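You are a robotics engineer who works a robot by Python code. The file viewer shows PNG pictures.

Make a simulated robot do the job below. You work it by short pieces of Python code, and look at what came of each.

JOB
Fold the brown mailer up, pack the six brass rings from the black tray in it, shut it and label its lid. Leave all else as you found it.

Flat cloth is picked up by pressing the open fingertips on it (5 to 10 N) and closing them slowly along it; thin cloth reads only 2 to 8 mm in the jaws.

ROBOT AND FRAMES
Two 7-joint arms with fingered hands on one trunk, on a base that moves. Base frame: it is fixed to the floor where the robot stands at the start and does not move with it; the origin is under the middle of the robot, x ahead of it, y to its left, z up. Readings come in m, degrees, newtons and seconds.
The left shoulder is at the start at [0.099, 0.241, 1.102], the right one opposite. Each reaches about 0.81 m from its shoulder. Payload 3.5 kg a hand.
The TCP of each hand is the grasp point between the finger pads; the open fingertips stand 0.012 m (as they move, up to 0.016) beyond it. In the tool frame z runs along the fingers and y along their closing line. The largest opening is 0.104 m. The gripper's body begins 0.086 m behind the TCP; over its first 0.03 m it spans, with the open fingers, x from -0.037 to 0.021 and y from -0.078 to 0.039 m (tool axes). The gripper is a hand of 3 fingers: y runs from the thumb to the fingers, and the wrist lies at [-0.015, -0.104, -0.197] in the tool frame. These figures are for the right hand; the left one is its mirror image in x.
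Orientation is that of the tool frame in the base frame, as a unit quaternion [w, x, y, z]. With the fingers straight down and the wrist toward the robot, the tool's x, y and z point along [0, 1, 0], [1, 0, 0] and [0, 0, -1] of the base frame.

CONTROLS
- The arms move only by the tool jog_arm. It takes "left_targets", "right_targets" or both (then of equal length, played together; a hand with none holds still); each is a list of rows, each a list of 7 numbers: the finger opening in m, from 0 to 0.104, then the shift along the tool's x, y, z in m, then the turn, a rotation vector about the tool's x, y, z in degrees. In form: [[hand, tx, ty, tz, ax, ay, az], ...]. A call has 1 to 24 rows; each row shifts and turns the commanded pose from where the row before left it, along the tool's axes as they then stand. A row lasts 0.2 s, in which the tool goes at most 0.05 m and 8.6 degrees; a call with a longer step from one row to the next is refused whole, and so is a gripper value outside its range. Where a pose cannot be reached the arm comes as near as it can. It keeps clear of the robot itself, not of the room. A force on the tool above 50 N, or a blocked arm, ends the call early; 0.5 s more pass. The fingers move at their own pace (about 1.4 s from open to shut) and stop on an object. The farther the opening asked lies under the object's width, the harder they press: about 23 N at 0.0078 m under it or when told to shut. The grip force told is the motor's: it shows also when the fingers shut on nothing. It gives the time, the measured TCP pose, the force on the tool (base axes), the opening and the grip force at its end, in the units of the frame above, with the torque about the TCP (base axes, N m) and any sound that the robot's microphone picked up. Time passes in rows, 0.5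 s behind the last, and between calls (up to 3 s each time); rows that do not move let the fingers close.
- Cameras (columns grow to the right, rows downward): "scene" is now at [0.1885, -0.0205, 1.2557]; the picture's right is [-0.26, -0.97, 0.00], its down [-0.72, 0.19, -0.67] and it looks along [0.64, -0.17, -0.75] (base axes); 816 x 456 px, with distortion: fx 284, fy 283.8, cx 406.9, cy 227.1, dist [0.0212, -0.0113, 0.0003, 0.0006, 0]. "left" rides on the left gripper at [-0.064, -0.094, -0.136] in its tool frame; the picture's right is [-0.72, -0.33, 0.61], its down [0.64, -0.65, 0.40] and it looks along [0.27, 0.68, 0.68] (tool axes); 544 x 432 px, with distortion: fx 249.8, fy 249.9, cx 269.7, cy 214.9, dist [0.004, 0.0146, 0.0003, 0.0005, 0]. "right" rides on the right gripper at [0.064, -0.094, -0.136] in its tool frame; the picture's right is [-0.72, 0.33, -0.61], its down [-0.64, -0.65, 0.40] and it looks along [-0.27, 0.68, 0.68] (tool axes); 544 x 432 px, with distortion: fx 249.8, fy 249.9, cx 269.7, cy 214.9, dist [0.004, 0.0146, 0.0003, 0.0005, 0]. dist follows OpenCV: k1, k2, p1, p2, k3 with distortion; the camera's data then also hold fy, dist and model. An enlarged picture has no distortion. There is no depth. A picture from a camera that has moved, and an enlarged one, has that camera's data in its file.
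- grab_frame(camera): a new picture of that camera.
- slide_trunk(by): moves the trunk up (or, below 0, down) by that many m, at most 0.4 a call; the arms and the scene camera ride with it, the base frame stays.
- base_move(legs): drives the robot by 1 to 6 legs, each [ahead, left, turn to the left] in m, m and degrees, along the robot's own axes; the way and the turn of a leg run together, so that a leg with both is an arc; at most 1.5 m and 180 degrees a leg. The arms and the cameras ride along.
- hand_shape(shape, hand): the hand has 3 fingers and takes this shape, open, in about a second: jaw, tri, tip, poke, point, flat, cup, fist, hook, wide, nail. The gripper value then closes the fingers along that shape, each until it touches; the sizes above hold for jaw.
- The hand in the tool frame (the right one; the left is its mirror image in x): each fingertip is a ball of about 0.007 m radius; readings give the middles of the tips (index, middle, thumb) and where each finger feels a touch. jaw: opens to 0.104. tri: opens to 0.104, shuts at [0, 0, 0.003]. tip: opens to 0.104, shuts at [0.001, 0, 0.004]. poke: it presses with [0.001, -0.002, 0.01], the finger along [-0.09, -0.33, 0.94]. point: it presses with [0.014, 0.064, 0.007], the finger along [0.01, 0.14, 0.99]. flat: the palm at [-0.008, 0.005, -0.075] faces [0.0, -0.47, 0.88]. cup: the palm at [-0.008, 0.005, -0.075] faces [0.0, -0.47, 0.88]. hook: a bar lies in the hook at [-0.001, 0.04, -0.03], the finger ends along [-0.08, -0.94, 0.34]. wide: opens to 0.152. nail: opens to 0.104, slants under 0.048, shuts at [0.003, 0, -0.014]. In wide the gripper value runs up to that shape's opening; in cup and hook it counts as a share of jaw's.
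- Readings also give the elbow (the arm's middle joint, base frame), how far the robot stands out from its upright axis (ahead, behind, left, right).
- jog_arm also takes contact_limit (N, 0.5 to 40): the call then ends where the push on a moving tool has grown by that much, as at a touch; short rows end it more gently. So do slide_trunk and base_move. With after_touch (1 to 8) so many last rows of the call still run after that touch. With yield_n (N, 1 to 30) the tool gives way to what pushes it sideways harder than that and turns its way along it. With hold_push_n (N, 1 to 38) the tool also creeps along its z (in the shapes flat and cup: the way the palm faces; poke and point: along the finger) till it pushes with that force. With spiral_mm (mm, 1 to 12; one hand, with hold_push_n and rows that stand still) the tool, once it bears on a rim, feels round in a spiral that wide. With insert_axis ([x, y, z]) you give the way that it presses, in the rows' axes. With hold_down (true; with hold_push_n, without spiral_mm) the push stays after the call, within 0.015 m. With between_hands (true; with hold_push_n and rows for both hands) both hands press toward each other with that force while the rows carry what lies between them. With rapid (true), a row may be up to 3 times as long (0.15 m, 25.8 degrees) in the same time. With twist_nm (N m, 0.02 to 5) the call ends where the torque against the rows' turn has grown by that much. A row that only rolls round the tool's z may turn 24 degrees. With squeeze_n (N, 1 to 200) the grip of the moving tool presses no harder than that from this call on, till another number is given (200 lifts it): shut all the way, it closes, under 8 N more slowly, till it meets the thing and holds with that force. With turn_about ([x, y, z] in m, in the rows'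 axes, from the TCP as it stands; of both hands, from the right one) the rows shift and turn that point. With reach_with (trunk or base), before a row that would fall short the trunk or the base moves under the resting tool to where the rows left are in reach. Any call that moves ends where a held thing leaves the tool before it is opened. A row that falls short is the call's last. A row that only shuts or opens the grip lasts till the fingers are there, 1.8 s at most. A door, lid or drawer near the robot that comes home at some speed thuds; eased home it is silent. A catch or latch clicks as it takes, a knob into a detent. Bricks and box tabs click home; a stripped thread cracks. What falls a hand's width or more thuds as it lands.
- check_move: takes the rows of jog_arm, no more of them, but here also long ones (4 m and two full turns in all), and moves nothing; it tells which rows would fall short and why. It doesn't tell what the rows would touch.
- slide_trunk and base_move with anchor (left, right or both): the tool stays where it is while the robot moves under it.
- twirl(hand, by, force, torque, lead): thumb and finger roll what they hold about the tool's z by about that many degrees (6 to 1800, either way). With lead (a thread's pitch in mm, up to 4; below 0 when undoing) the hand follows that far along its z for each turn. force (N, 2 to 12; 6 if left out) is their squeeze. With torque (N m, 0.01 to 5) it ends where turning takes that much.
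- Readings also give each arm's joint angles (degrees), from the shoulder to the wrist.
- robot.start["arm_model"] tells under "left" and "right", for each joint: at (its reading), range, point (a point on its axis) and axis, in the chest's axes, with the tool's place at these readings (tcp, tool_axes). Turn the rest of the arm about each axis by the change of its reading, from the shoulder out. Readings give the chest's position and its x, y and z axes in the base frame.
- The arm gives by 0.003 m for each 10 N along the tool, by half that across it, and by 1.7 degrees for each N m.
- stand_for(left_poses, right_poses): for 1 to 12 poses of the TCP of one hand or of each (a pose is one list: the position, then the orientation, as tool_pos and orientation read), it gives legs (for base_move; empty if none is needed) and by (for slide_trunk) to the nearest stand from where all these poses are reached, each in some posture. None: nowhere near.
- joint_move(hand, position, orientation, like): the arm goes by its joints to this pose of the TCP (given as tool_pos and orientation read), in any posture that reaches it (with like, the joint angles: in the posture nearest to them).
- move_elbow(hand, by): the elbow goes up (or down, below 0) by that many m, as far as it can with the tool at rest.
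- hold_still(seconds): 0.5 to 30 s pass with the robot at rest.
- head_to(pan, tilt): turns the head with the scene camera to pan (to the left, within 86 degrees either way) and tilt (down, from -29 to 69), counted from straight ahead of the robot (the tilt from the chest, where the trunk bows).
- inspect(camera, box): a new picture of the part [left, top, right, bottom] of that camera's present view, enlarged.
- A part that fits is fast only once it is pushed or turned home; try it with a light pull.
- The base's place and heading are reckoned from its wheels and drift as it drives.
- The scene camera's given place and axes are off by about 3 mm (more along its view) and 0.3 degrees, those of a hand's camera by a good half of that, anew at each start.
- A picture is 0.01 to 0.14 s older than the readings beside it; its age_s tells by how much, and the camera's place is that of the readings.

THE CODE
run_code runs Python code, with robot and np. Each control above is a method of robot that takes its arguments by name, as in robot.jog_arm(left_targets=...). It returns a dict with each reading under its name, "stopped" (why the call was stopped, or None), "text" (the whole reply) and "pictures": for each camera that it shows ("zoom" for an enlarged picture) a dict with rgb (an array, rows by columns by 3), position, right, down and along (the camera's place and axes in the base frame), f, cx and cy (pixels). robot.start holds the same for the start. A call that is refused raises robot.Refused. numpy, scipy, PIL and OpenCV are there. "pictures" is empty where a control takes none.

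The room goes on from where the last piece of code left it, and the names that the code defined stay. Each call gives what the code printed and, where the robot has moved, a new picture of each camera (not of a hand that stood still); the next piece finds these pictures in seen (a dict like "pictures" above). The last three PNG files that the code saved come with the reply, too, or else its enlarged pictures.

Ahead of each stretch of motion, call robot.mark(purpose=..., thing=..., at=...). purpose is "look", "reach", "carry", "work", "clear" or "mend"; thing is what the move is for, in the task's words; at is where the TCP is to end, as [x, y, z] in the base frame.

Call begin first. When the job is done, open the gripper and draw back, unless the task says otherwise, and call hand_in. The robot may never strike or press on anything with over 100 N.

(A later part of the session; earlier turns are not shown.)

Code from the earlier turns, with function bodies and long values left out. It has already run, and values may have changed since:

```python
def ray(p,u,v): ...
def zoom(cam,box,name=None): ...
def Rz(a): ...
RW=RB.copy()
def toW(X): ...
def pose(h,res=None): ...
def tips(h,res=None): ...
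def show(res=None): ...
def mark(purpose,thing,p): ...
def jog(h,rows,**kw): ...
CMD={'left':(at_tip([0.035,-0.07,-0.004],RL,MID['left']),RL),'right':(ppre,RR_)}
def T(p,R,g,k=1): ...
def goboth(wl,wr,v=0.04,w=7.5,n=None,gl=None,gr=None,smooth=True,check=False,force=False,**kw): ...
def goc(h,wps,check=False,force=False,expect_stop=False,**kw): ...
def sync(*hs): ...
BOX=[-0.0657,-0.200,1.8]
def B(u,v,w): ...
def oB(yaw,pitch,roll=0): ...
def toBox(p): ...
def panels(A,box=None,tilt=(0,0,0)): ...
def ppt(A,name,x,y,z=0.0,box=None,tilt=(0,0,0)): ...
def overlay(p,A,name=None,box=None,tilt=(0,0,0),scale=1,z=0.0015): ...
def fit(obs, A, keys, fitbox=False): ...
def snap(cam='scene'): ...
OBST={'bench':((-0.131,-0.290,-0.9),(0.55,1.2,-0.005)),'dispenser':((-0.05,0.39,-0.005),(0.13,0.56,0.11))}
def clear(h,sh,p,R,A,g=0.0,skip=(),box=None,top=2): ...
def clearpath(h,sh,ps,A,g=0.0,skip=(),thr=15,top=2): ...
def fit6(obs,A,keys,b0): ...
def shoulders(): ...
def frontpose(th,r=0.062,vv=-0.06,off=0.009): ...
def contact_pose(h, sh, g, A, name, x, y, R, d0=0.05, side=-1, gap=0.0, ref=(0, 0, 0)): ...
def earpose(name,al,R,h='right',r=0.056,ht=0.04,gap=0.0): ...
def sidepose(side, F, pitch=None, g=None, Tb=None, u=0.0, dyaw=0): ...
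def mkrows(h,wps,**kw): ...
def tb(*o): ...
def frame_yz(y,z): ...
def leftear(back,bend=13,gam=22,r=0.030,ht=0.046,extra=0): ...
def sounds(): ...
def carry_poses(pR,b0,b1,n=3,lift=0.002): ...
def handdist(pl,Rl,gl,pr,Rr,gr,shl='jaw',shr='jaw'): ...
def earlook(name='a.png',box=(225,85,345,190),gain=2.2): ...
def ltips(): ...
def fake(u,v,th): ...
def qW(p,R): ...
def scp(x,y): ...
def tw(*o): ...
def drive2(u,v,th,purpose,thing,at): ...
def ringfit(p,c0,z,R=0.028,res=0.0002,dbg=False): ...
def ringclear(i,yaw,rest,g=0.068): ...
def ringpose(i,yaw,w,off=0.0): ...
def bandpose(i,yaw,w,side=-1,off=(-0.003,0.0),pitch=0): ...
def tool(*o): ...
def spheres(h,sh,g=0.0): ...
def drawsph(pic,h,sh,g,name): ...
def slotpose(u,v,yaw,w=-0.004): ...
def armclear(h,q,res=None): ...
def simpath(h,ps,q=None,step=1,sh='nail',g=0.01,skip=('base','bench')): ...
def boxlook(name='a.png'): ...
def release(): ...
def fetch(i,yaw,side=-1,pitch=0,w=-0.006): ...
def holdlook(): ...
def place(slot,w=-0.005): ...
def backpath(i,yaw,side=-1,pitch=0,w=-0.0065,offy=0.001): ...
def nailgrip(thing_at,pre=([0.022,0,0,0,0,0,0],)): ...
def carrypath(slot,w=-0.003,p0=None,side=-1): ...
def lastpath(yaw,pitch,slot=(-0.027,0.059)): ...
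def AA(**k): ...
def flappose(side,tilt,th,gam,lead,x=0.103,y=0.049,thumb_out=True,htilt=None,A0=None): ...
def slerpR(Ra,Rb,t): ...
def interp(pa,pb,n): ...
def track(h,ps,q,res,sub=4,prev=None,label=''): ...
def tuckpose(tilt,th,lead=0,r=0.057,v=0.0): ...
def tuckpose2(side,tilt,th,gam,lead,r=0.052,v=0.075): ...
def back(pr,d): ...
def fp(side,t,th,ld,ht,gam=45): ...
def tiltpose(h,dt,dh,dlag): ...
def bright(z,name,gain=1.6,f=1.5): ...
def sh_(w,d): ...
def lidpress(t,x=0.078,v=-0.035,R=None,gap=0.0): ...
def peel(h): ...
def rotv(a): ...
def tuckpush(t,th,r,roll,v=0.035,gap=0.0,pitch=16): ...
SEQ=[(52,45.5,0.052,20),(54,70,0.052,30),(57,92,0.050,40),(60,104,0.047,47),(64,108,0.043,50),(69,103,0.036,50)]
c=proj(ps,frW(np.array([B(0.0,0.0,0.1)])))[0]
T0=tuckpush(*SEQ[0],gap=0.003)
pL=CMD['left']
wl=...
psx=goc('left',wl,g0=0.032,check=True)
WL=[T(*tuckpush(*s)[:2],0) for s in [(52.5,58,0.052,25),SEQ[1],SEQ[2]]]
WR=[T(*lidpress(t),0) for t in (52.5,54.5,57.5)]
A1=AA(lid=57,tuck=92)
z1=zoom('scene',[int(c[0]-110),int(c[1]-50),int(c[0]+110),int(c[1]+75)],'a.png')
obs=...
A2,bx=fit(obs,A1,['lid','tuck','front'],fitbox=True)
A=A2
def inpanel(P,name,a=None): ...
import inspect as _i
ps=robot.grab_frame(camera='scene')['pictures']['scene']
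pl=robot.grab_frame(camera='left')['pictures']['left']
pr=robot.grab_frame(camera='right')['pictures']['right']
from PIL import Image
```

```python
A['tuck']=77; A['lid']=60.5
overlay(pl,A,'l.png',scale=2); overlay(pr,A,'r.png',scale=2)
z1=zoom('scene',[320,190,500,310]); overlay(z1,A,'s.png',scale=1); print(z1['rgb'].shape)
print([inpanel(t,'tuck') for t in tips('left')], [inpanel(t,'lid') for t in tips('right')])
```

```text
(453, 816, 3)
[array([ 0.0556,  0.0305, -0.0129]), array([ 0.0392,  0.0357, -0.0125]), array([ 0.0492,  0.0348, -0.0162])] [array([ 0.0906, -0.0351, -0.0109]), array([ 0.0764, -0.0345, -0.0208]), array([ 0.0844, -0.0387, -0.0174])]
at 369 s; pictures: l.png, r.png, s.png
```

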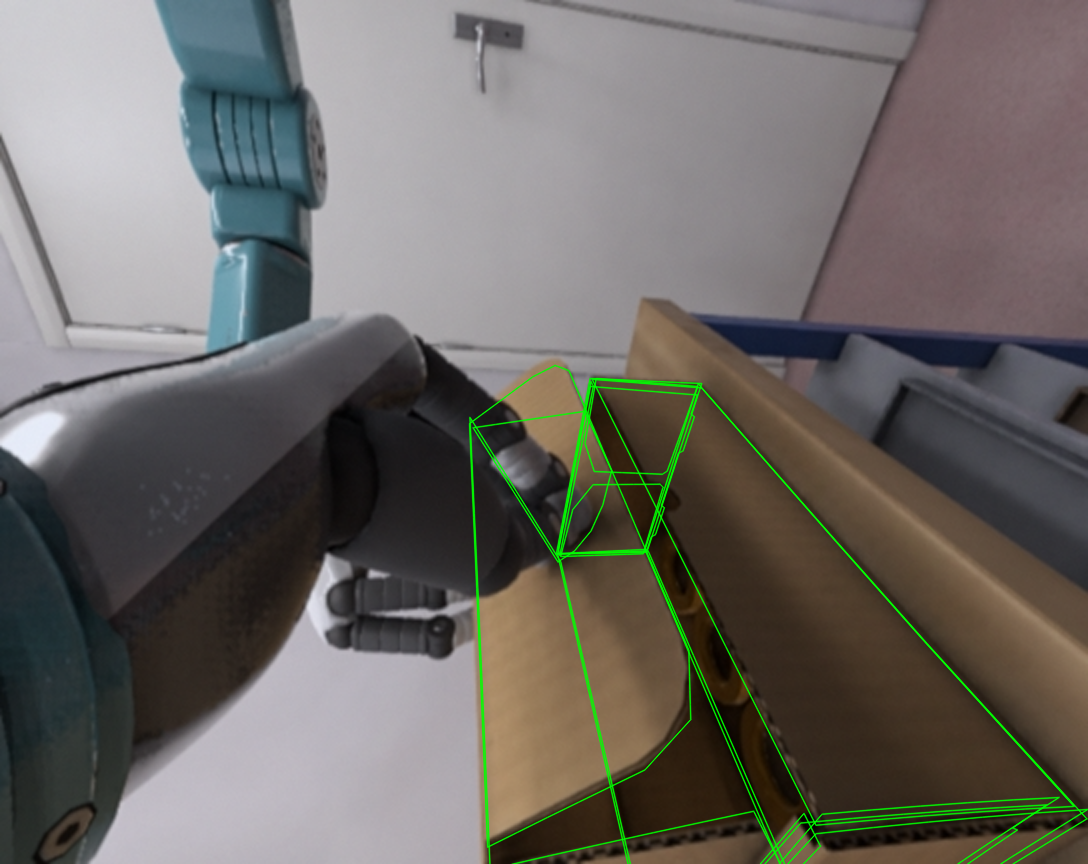

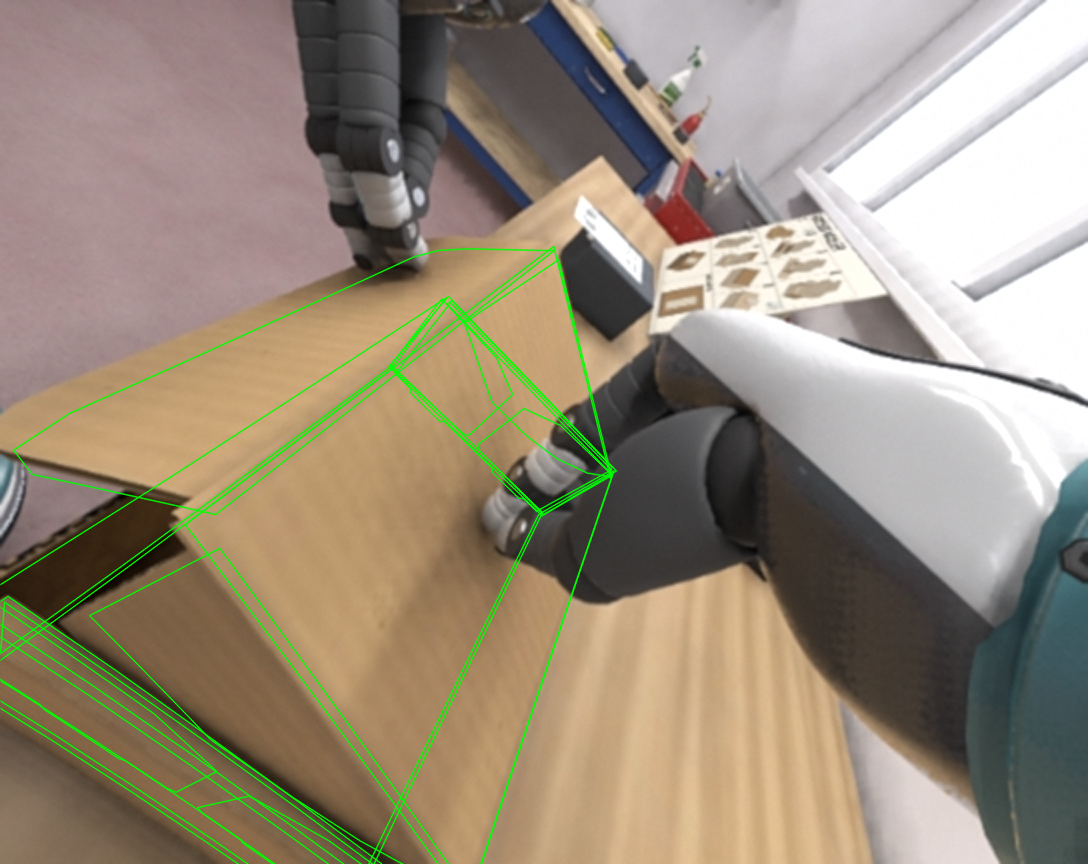

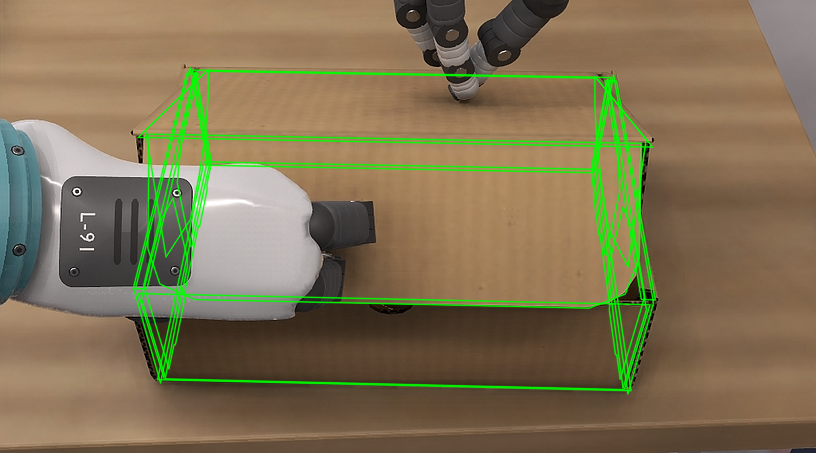

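```python
A['tuck']=73
print([inpanel(t,'tuck') for t in tips('left')])
Rr=oB(95,8)
pR,_=pose('right'); tl=[(t-pR)@pose('right')[1] for t in tips('right')]; print(np.round(tl,4))
tipF=np.array(tl[0])
pc=ppt(A,'lid',0.010,-0.025,-0.0085)-Rr@tipF
print(pc,toBox(pc),clear('right','jaw',pc,Rr,A,top=4))
print(CMD['right'][0],CMD['left'][0])
ps=goc('right',[T((pR+pc)/2+[0.003,0,0.006],Rr,0),T(pc+[0,0,0.006],Rr,0)],check=True)
for s in [(60.5,82,.052,41),(60.5,92,.05,42),(60.5,104,.047,47),(64,108,.043,50),(69,103,.036,50)]:
    p,R,nm=tuckpush(*s); a=AA(lid=s[0],tuck=s[1]); print(s,p.round(4),nm,'tip',toBox(ppt(a,'tuck',.072,0)).round(4),clear('left','jaw',p,R,a,top=3),handdist(p,R,0,pc,Rr,0))
```

```text
[array([ 0.0564,  0.0305, -0.009 ]), array([ 0.04  ,  0.0357, -0.0097]), array([ 0.0502,  0.0348, -0.0128])]
[[ 0.0071  0.002   0.0042]
 [-0.0101  0.0008  0.0027]
 [-0.001  -0.0022  0.0011]]
[ 0.0586 -0.0546  0.0913] [ 0.0823 -0.0269  0.0923] [(1, 'lid', 'idx'), (4, 'back', 'thumb'), (59, 'dR', 'thumb'), (64, 't1R', 'thumb')]
[-0.011  -0.0576  0.1322] [-0.114   0.0206  0.125 ]
2 rows True
(60.5, 82, 0.052, 41) [-0.116   0.0218  0.1199] thumb tip [-0.0977 -0.      0.0975] [(0, 'tuck', 'thumb'), (34, 'front', 'thumb'), (36, 'lid', 'mid')] (146, 'mid', 'idx')
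(60.5, 92, 0.05, 42) [-0.1084  0.0212  0.1149] mid tip [-0.0873 -0.      0.0906] [(0, 'tuck', 'mid'), (28, 'front', 'thumb'), (32, 'lid', 'mid')] (139, 'mid', 'idx')
(60.5, 104, 0.047, 47) [-0.0998  0.0206  0.1117] mid tip [-0.0734 -0.      0.0849] [(0, 'tuck', 'mid'), (23, 'front', 'idx'), (28, 'lid', 'mid')] (131, 'mid', 'idx')
(64, 108, 0.043, 50) [-0.0987  0.0205  0.1046] mid tip [-0.0687  0.      0.0746] [(0, 'tuck', 'mid'), (16, 'front', 'idx'), (24, 'lid', 'mid')] (131, 'mid', 'idx')
(69, 103, 0.036, 50) [-0.1032  0.0209  0.0993] mid tip [-0.0742  0.      0.0624] [(0, 'tuck', 'mid'), (11, 'front', 'idx'), (19, 'lid', 'mid')] (136, 'mid', 'idx')
at 369 s; pictures: scene
```

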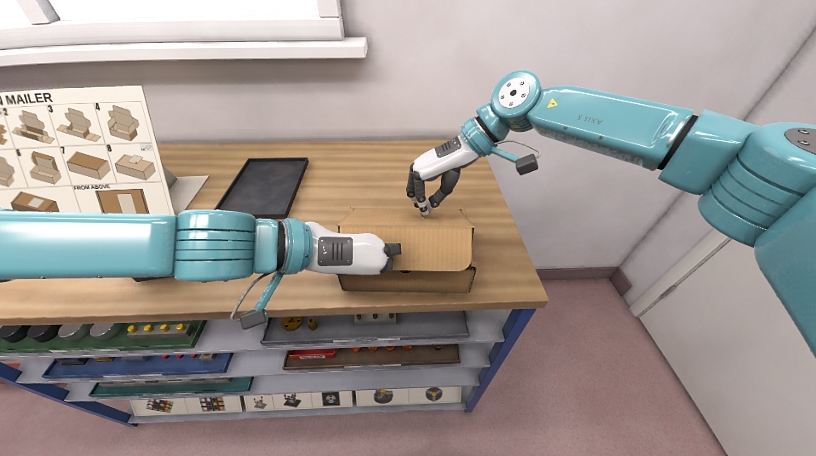

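```python
mark('work','hold the mailer at the lid hinge',pc)
goc('right',[T((pR+pc)/2+[0.003,0,0.006],Rr,0),T(pc+[0,0,0.005],Rr,0)],v=0.025)
res=goc('right',[T(pc+[0,0,-0.010],Rr,0)],v=0.004,contact_limit=8,expect_stop=True)
show()
print([inpanel(t,'lid') for t in tips('right')])
```

```text
t 372.4 stopped stopped in row 4 (right hand): the force on the tool changed by as much as was asked; the commanded pose now lies on the row's line, as far along as the tool got []
left p [-0.1171  0.0201  0.1287] ypr [-92.3  16.1  40.1] F [-1.9  1.3  1.6] w 0.0 23.4 jaw q [94.5, 51.6, -102.6, 132.6, 38.6, -24.6, 0.4]
   tips [[-0.1193, 0.0153, 0.1228], [-0.1073, 0.0197, 0.1345], [-0.117, 0.0194, 0.1298]] []
right p [ 0.0592 -0.054   0.0913] ypr [91.  8.  0.] F [1.8 0.3 2.1] w 0.0001 23.2 jaw q [91.1, 4.5, -90.4, 26.1, -46.9, 73.7, 99.5]
   tips [[0.0533, -0.0514, 0.0877], [0.0692, -0.0526, 0.0887], [0.0602, -0.056, 0.0899]] []
[array([ 0.0086, -0.0242, -0.0097]), array([-0.0047, -0.0242, -0.0187]), array([ 0.0035, -0.0282, -0.0152])]
at 372 s; pictures: scene, right
```

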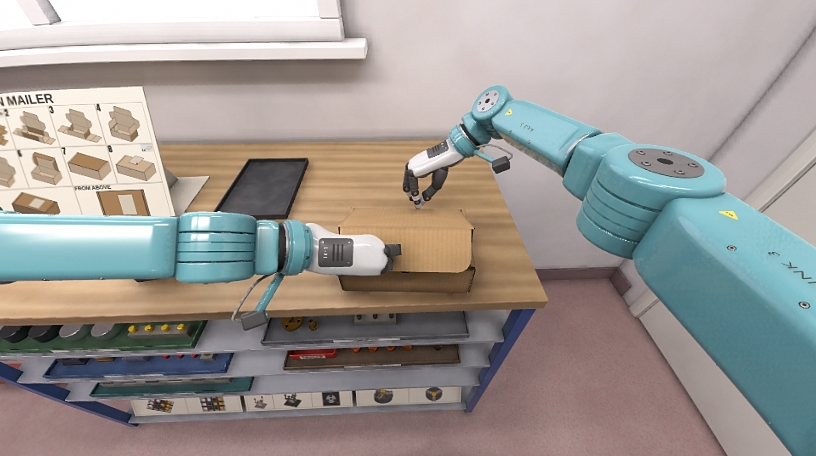

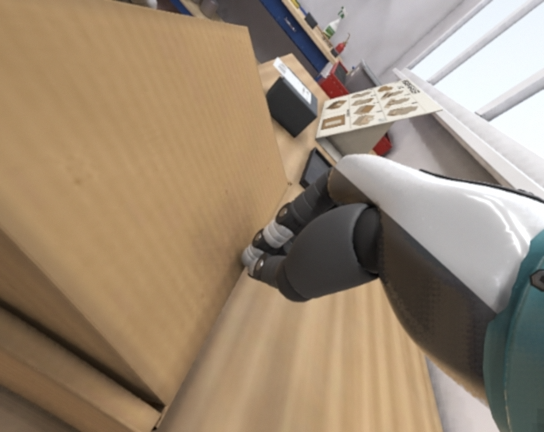

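```python
pl_,Rl_=pose('left'); CMD['left']=(pl_+np.array([0.0012,0,-0.001]),Rl_)
pr_,Rr_=pose('right'); CMD['right']=(pr_+[0,0,-0.0005],Rr_)
pRp=pr_+[0,0,-0.0045]
def TP(*s,gap=-0.003): 
    p,R,nm=tuckpush(*s); a=AA(lid=s[0],tuck=s[1]); n=panels(a)['tuck'][0][:3,2]; return T(p-gap*n,R,0)
wl=[TP(60.5,78,.052,40.5),TP(60.5,90,.05,42),TP(60.5,103,.047,46)]
print([w[0].round(4) for w in wl])
mark('work','fold the tuck flap in',wl[-1][0])
res=goboth(wl,[T(pRp,Rr_,0)]*3,v=0.004,smooth=False)
show()
pl=res['pictures']['left']; pr=res['pictures']['right']
a=AA(lid=60.5,tuck=103)
overlay(pl,a,'l.png',scale=2)
z1=zoom('scene',[320,190,500,310]); overlay(z1,a,'s.png',scale=1)
```

```text
[array([-0.1162,  0.0218,  0.1209]), array([-0.107 ,  0.0211,  0.1145]), array([-0.0977,  0.0205,  0.1113])]
t 374.4 stopped None []
left p [-0.1008  0.0219  0.111 ] ypr [-94.   15.9  46.1] F [-5.9 -0.4  1.7] w 0.0 22.5 jaw q [88.3, 51.7, -101.1, 129.4, 30.2, -21.4, -2.7]
   tips [[-0.1025, 0.0171, 0.1049], [-0.0921, 0.0188, 0.1176], [-0.1008, 0.0212, 0.1121]] []
right p [ 0.059  -0.0556  0.0913] ypr [91.   8.5  0. ] F [3.6 0.5 8.5] w 0.0001 23.1 jaw q [91.0, 4.5, -90.3, 25.6, -46.8, 73.9, 99.1]
   tips [[0.0531, -0.0531, 0.0878], [0.0691, -0.0542, 0.0887], [0.06, -0.0576, 0.0899]] []
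Traceback (most recent call last):
  File "code191", line 12, in <module>
    pl=res['pictures']['left']; pr=res['pictures']['right']
       ~~~~~~~~~~~~~~~^^^^^^^^
KeyError: 'left'
at 374 s; pictures: scene, left
```

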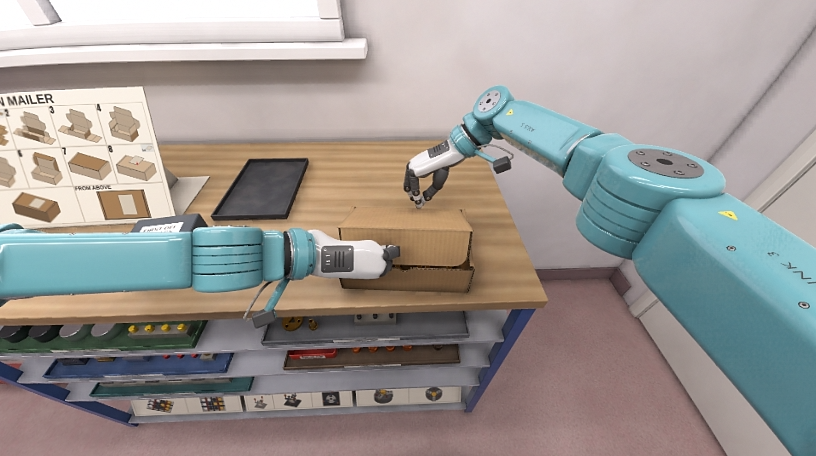

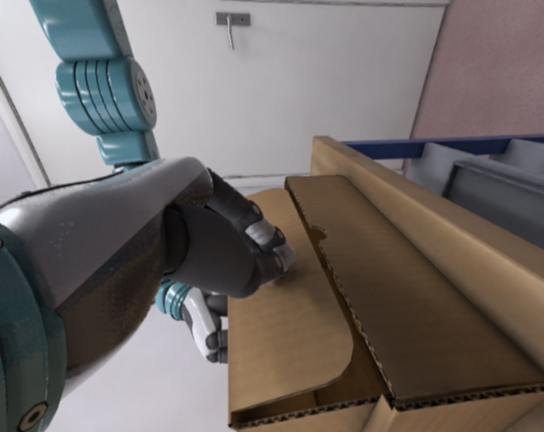

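```python
pl=snap('left'); pr=snap('right')
a=AA(lid=60.5,tuck=103)
overlay(pl,a,'l.png',scale=2); overlay(pr,a,'r.png',scale=2)
z1=zoom('scene',[320,190,500,310]); overlay(z1,a,'s.png',scale=1)
print([inpanel(t,'tuck',a) for t in tips('left')])
```

```text
[array([ 0.0549,  0.0333, -0.0146]), array([ 0.0398,  0.0356, -0.0086]), array([ 0.0477,  0.0374, -0.0155])]
at 374 s; pictures: l.png, r.png, s.png
```

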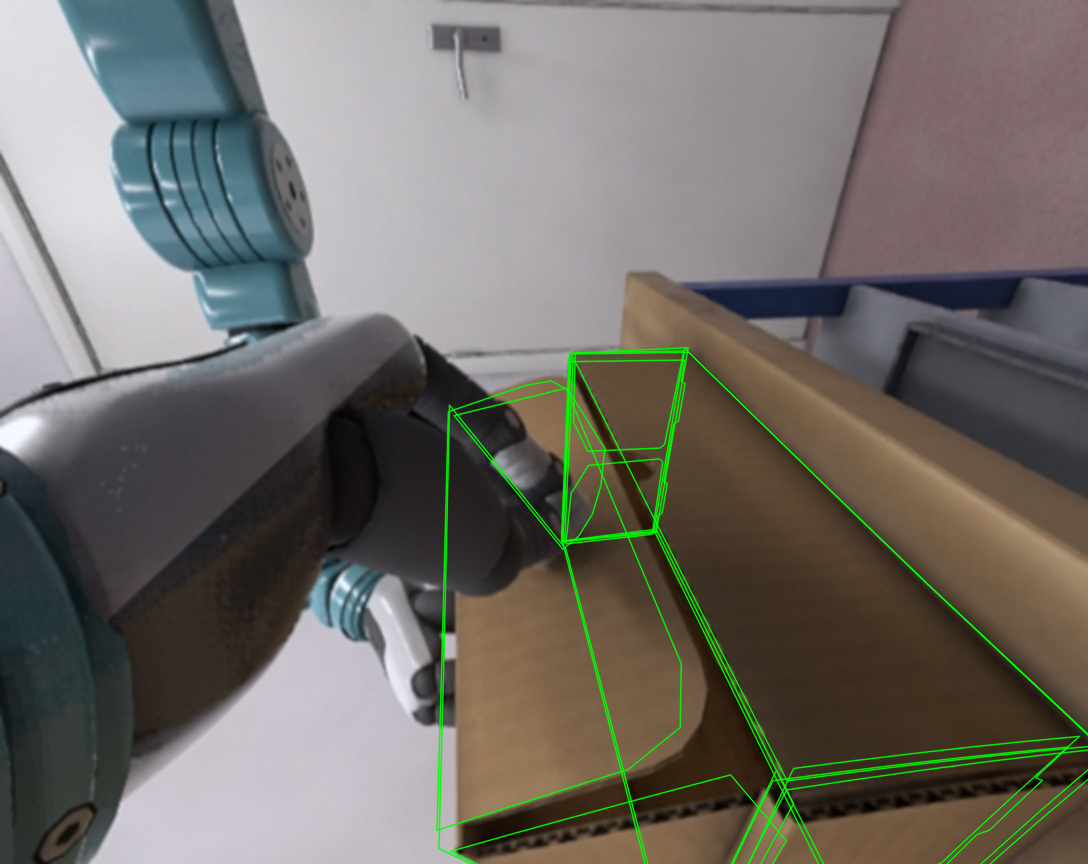

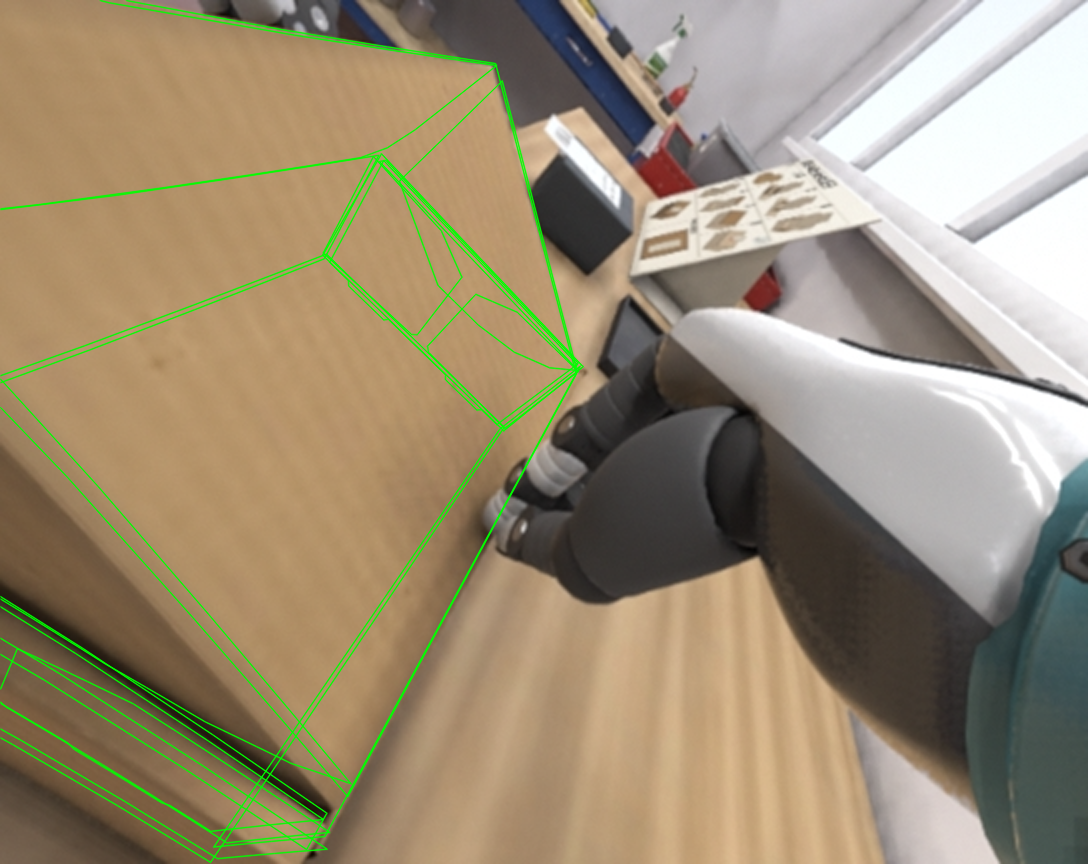

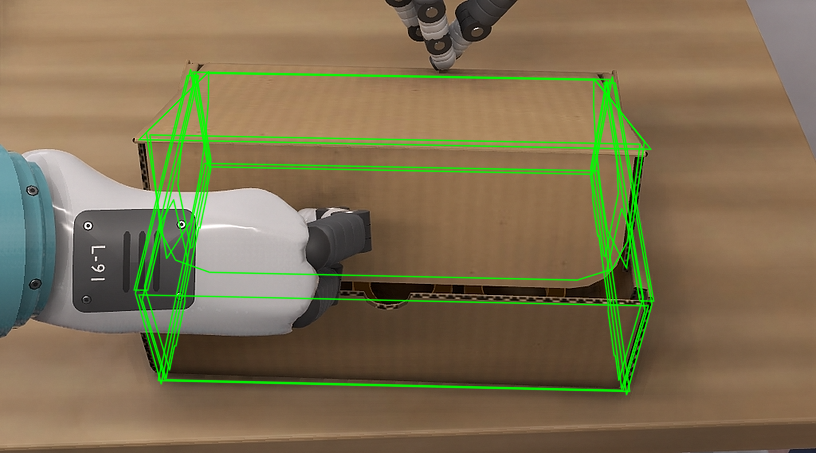

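```python
def h2(x,y): return ((x+.5)/2-.5,(y+.5)/2-.5)
obs=[(z1,628,391,'front',0,-.1195,0),(z1,648,299,'front',-.077,-.1195,0),(z1,134,139,'lid',.1535,.1115,-.0015),(z1,648,152,'lid',.1535,-.1115,-.0015),(z1,590,287,'tuck',.072,-.086,-.0015),
 (pl,*h2(707,690),'tuck',.072,.086,-.0015),(pl,*h2(660,765),'tuck',.05,.107,-.0015),(pl,*h2(790,815),'front',-.077,.1195,-.0015),(pl,*h2(572,352),'front',-.077,-.1195,-.0015),(pl,*h2(686,349),'front',0,-.1195,-.0015),(pl,*h2(458,828),'tuck',0,.107,-.0015)]
a,bx=fit(obs,a,['lid','tuck'],True)
BOXold=list(BOX); BOX[:]=bx
print([inpanel(t,'tuck',a) for t in tips('left')])
print('tip',toBox(ppt(a,'tuck',.072,0,-.0015)),'wall inner top',toBox(ppt(a,'front',-.077,0,.0015)))
overlay(pl,a,'l.png',scale=2,z=-0.0015); overlay(z1,a,'s.png',scale=1,z=-0.0015)
z2=zoom('left',[260,150,460,420],'z.png')
```

```text
{'lid': 63.5, 'tuck': 104.3, 'u_mm': -16.2, 'v_mm': -23.5, 'ang': -5.3} res [-7.0, -3.4, -2.0, 4.1, 8.7, -2.0, 0.2, 2.8, -16.5, -1.0, -1.7, -7.9, -2.9, 5.5, -3.7, -9.6, -0.4, 0.9, 1.2, 1.4, 2.0, 0.0]
[array([ 0.0474,  0.0324, -0.0226]), array([ 0.0328,  0.035 , -0.0156]), array([ 0.0401,  0.0366, -0.0231])]
tip [-0.0747  0.      0.0771] wall inner top [-0.0802 -0.      0.0755]
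at 374 s; pictures: l.png, s.png, z.png
```

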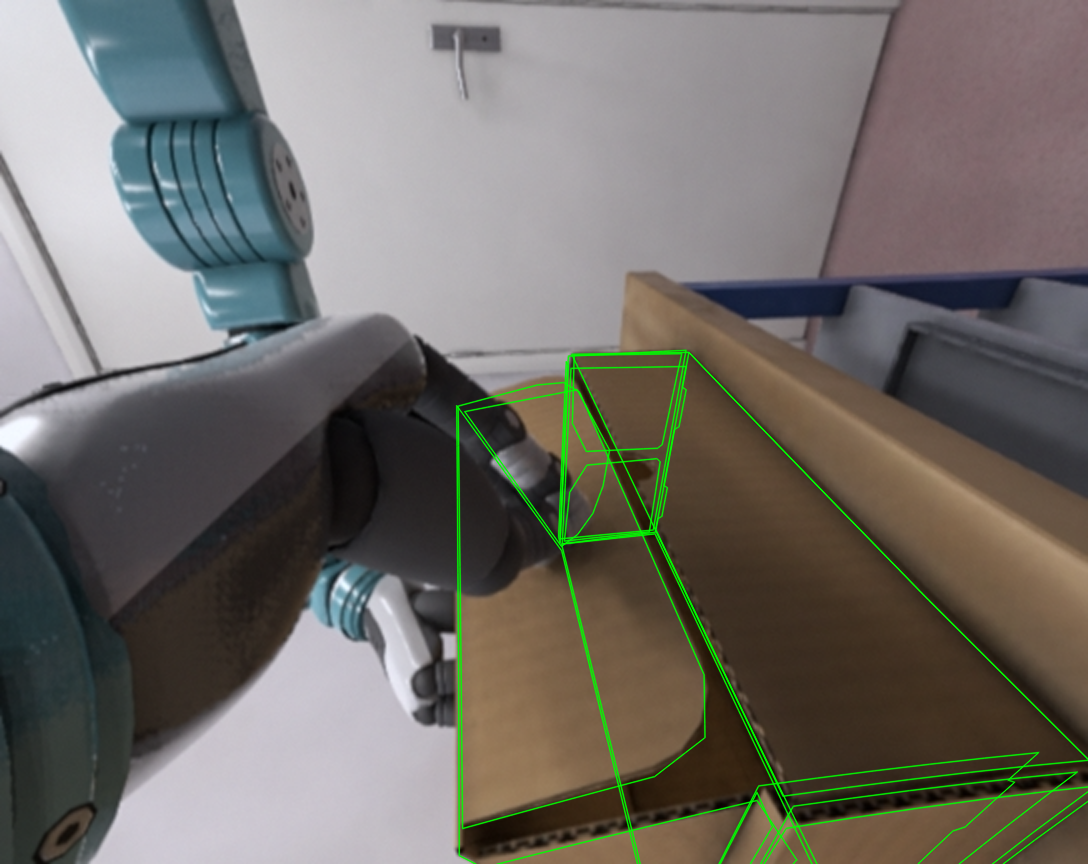

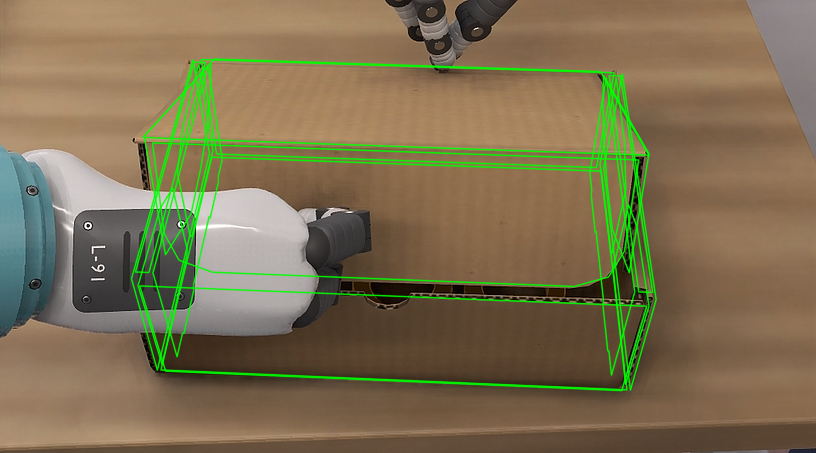

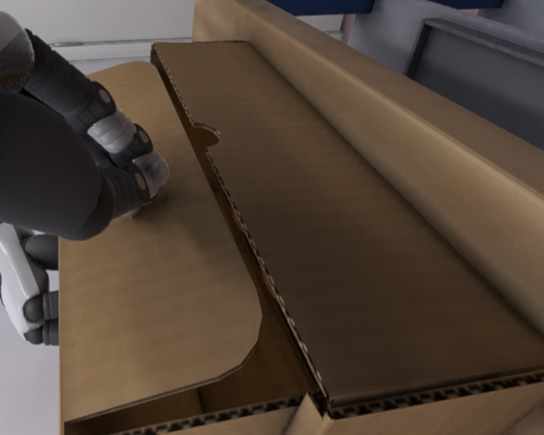

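```python
BOX[:]=BOXold
zs=zoom('scene',[395,225,485,300],'s.png')
zs2=zoom('scene',[330,200,420,300],'s2.png')
Image.fromarray(bright(pl['rgb'],1.5) if False else pl['rgb']).crop((200,150,544,432)).resize((1376,1128),Image.BICUBIC).save('l.png')
print(toW(pl['position']),toW(zs['position']),toW(pr['position']))
```

```text
[-0.2111  0.1569  0.1362] [-0.4041 -0.005   0.483 ] [-0.0041 -0.17    0.2114]
at 374 s; pictures: s.png, s2.png, l.png
```

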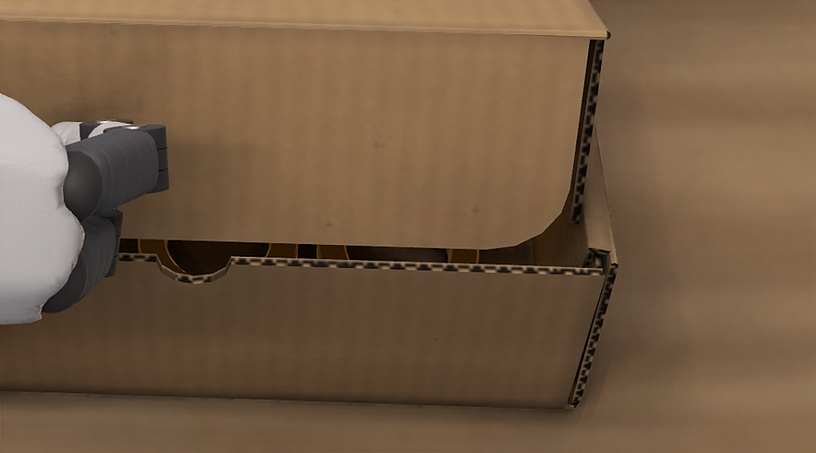

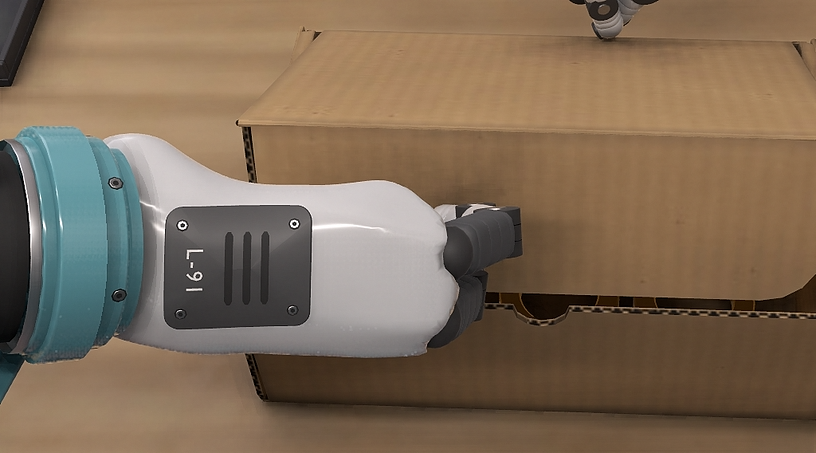

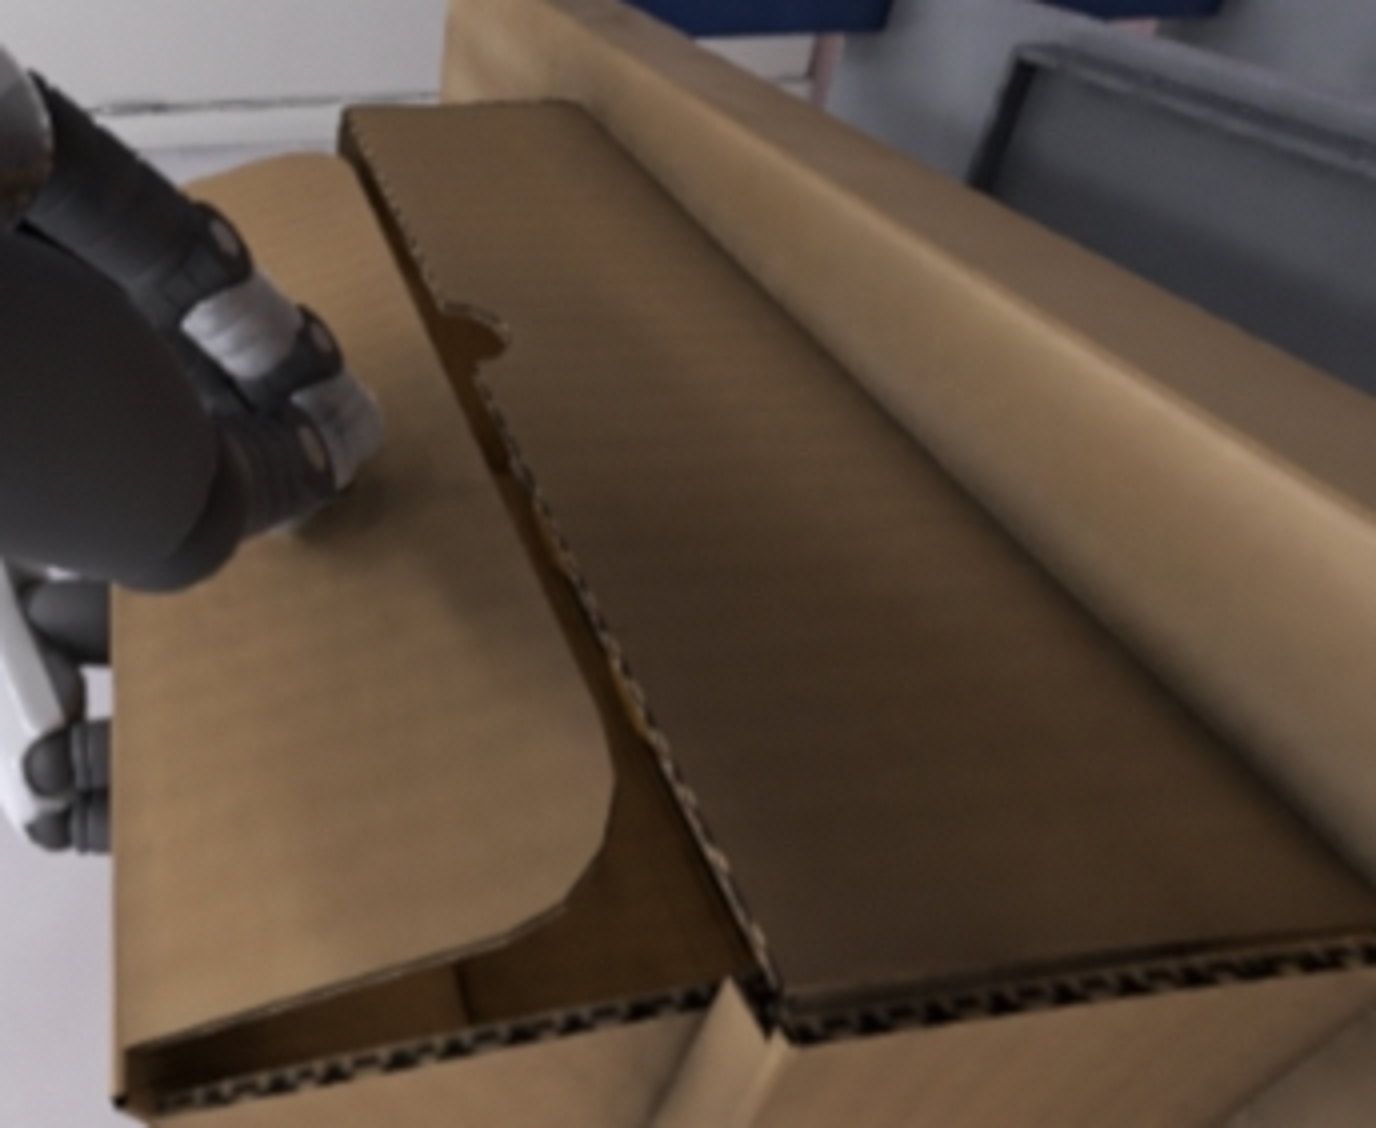

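```python
def plane(pic,a,b):
    o=toW(pic['position']); r1=ray(pic,*a)@RW; r2=ray(pic,*b)@RW; n=np.cross(r1,r2); return o,n/np.linalg.norm(n)
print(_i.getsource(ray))
def lc(x,y): return ((x+.5)/4-.5+200,(y+.5)/4-.5+150)
def line2(p1,p2,vs=(-0.1,0,0.06)):
    out=[]
    for v in vs:
        M=np.array([p1[1],p2[1],[0,1,0]]); out.append(np.linalg.solve(M,[p1[0]@p1[1],p2[0]@p2[1],v]))
    return np.round(out,4)
print('tip',line2(plane(zs,(125,238),(480,249)),plane(pl,lc(352,168),lc(600,705))))
print('wall inner',line2(plane(zs,(125,254),(590,268)),plane(pl,lc(352,148),lc(750,950))))
print('wall outer',line2(plane(zs,(125,261),(590,275)),plane(pl,lc(360,140),lc(772,950))))
print('fold',line2(plane(zs2,(245,126),(810,139)),plane(pl,lc(111,600),lc(113,1090))))
print('base',line2(plane(zs2,(265,402),(810,419)),plane(pl,lc(585,108),lc(1376,870))))
```

```text
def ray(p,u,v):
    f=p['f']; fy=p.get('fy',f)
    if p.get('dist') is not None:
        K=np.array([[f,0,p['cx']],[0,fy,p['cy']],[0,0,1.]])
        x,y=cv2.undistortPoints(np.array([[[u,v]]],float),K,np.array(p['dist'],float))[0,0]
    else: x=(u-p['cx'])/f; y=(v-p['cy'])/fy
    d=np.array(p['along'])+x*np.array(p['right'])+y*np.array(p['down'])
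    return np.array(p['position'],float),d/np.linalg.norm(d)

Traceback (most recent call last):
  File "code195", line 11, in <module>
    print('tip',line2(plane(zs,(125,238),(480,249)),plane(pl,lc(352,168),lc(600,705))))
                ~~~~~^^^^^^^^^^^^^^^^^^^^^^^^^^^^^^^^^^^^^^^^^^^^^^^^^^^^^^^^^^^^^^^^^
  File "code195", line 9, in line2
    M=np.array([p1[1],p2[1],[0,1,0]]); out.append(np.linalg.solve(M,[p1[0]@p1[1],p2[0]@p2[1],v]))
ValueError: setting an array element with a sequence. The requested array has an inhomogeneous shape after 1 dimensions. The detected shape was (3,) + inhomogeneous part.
at 374 s; pictures: none, as the robot has not moved
```

```python
def plane(pic,a,b):
    o=toW(pic['position']); r1=ray(pic,*a)[1]@RW; r2=ray(pic,*b)[1]@RW; n=np.cross(r1,r2); return o,n/np.linalg.norm(n)
print('tip',line2(plane(zs,(125,238),(480,249)),plane(pl,lc(352,168),lc(600,705))))
print('wall inner',line2(plane(zs,(125,254),(590,268)),plane(pl,lc(352,148),lc(750,950))))
print('wall outer',line2(plane(zs,(125,261),(590,275)),plane(pl,lc(360,140),lc(772,950))))
print('fold',line2(plane(zs2,(245,126),(810,139)),plane(pl,lc(111,600),lc(113,1090))))
print('base',line2(plane(zs2,(265,402),(810,419)),plane(pl,lc(585,108),lc(1376,870))))
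```

```text
tip [[-0.1    -0.1     0.0766]
 [-0.0912  0.      0.076 ]
 [-0.086   0.06    0.0756]]
wall inner [[-0.1056 -0.1     0.0765]
 [-0.0963  0.      0.0749]
 [-0.0906  0.06    0.0739]]
wall outer [[-0.1056 -0.1     0.073 ]
 [-0.0968  0.      0.0722]
 [-0.0916  0.06    0.0716]]
fold [[-0.0812 -0.1     0.1484]
 [-0.0731  0.      0.1479]
 [-0.0683  0.06    0.1477]]
base [[-0.0963 -0.1    -0.0132]
 [-0.0873  0.     -0.0149]
 [-0.0818  0.06   -0.0159]]
at 374 s; pictures: none, as the robot has not moved
```

```python
p0,R0l=CMD['left']; eu=Rz(-5)@np.array([1,0,0.])
wl=[T(p0+eu*0.003,R0l,0),T(p0+eu*0.003+[0,0,-0.006],R0l,0),T(p0+eu*0.000+[0,0,-0.016],R0l,0)]
mark('work','guide the tuck flap into the mailer',wl[-1][0])
res=goc('left',wl,v=0.004,smooth=False)
show()
zs=zoom('scene',[340,195,490,300],'s.png')
pl=snap('left')
Image.fromarray(pl['rgb']).crop((200,150,544,432)).resize((1032,846),Image.BICUBIC).save('l.png')
```

```text
t 375.7 stopped None []
left p [-0.0998  0.0214  0.0939] ypr [-94.1  16.   46.2] F [-4.1  1.3  1.8] w 0.0 22.7 jaw q [84.4, 51.3, -100.2, 128.0, 27.1, -20.6, -2.8]
   tips [[-0.1015, 0.0166, 0.0878], [-0.0904, 0.0204, 0.1007], [-0.0998, 0.0206, 0.095]] []
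right p [ 0.0575 -0.0559  0.0901] ypr [91.   8.4  0. ] F [ 1.  -0.2  7.9] w 0.0001 23.3 jaw q [90.9, 4.5, -90.3, 25.7, -46.8, 73.9, 99.2]
   tips [[0.0517, -0.0534, 0.0866], [0.0676, -0.0545, 0.0875], [0.0586, -0.0579, 0.0887]] []
at 376 s; pictures: scene, left, s.png, l.png
```

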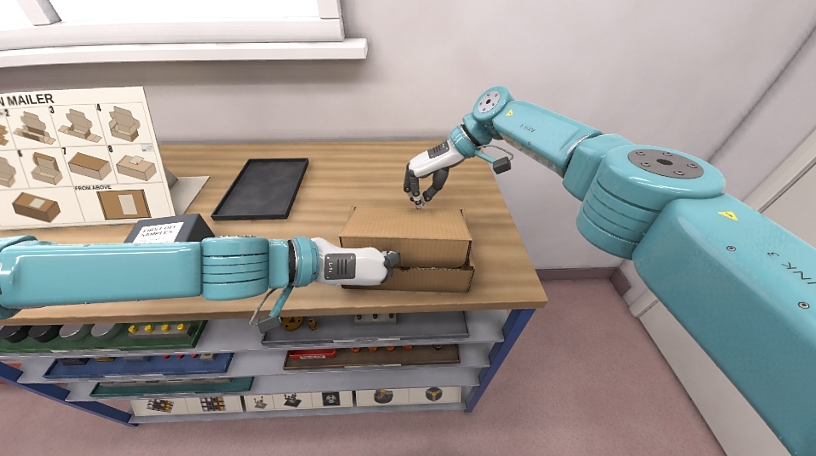

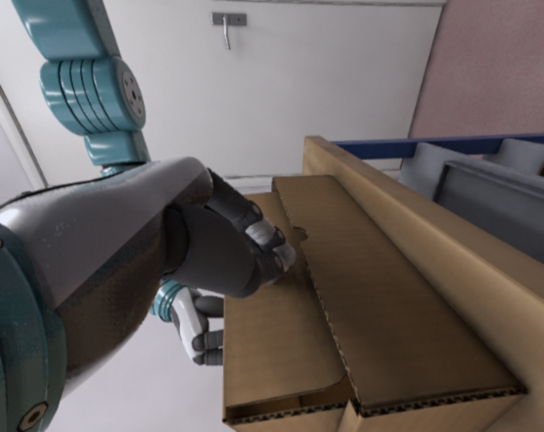

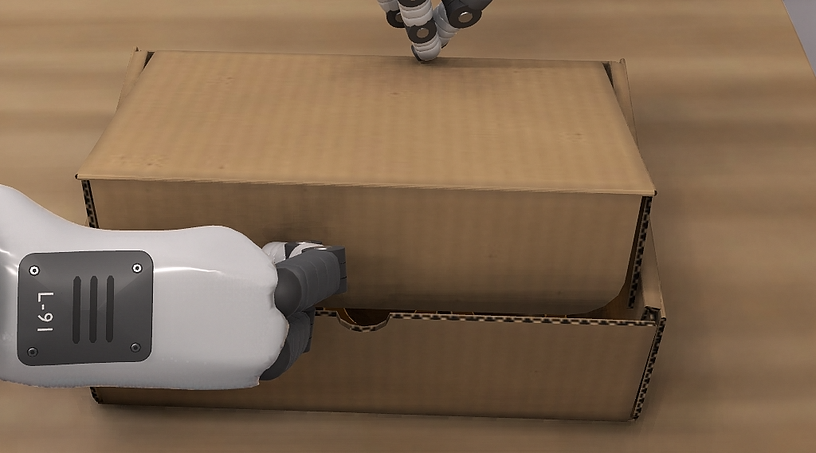

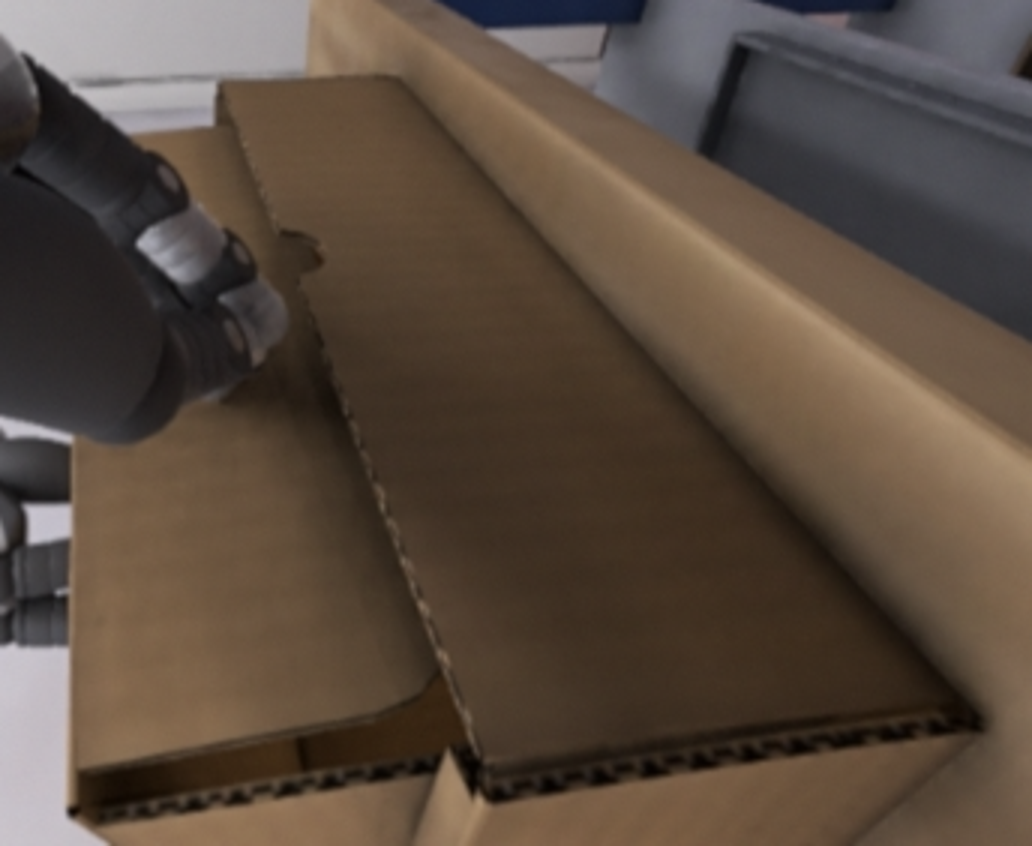

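```python
obs=[(zs,97,402,'sL',-.08,0,-.0015),(zs,634,420,'sR',-.08,0,-.0015),(zs,77,177,'lid',.1535,.1115,-.0015),(zs,656,193,'lid',.1535,-.1115,-.0015),(zs,665,318,'sR',-.08,-.078,-.0015),(zs,624,60,'sR',.0795,-.078,-.0015),(zs,136,49,'sL',.0795,.078,-.0015)]
a,bx=fit(obs,AA(lid=69,tuck=105),['lid'],True)
BOX[:]=bx; A.update(lid=a['lid'],tuck=105)
print([inpanel(t,'tuck') for t in tips('left')],[inpanel(t,'lid') for t in tips('right')])
overlay(zs,A,'s.png',z=-0.0015)
print(OBST, shoulders())
zD=zoom('scene',[110,195,230,265],'z.png')
```

```text
{'lid': 69.6, 'u_mm': -16.1, 'v_mm': -20.9, 'ang': -4.8} res [-1.2, 0.7, 2.4, 1.2, 4.1, -0.7, -4.1, -0.1, 0.3, -0.1, 0.3, 0.7, -2.1, -1.0]
[array([ 0.0456,  0.0302, -0.0196]), array([ 0.0316,  0.035 , -0.0104]), array([ 0.0383,  0.0344, -0.0192])] [array([ 0.0127, -0.0267, -0.0075]), array([-0.0018, -0.0266, -0.0142]), array([ 0.0067, -0.0307, -0.0121])]
{'bench': ((-0.131, -0.29, -0.9), (0.55, 1.2, -0.005)), 'dispenser': ((-0.09, 0.395, -0.005), (0.065, 0.54, 0.08)), 'board': ((0.12, 0.538, -0.005), (0.36, 1.0, 0.4))} [array([-0.476,  0.24 ,  0.323]), array([-0.496, -0.241,  0.323])]
at 376 s; pictures: s.png, z.png
```

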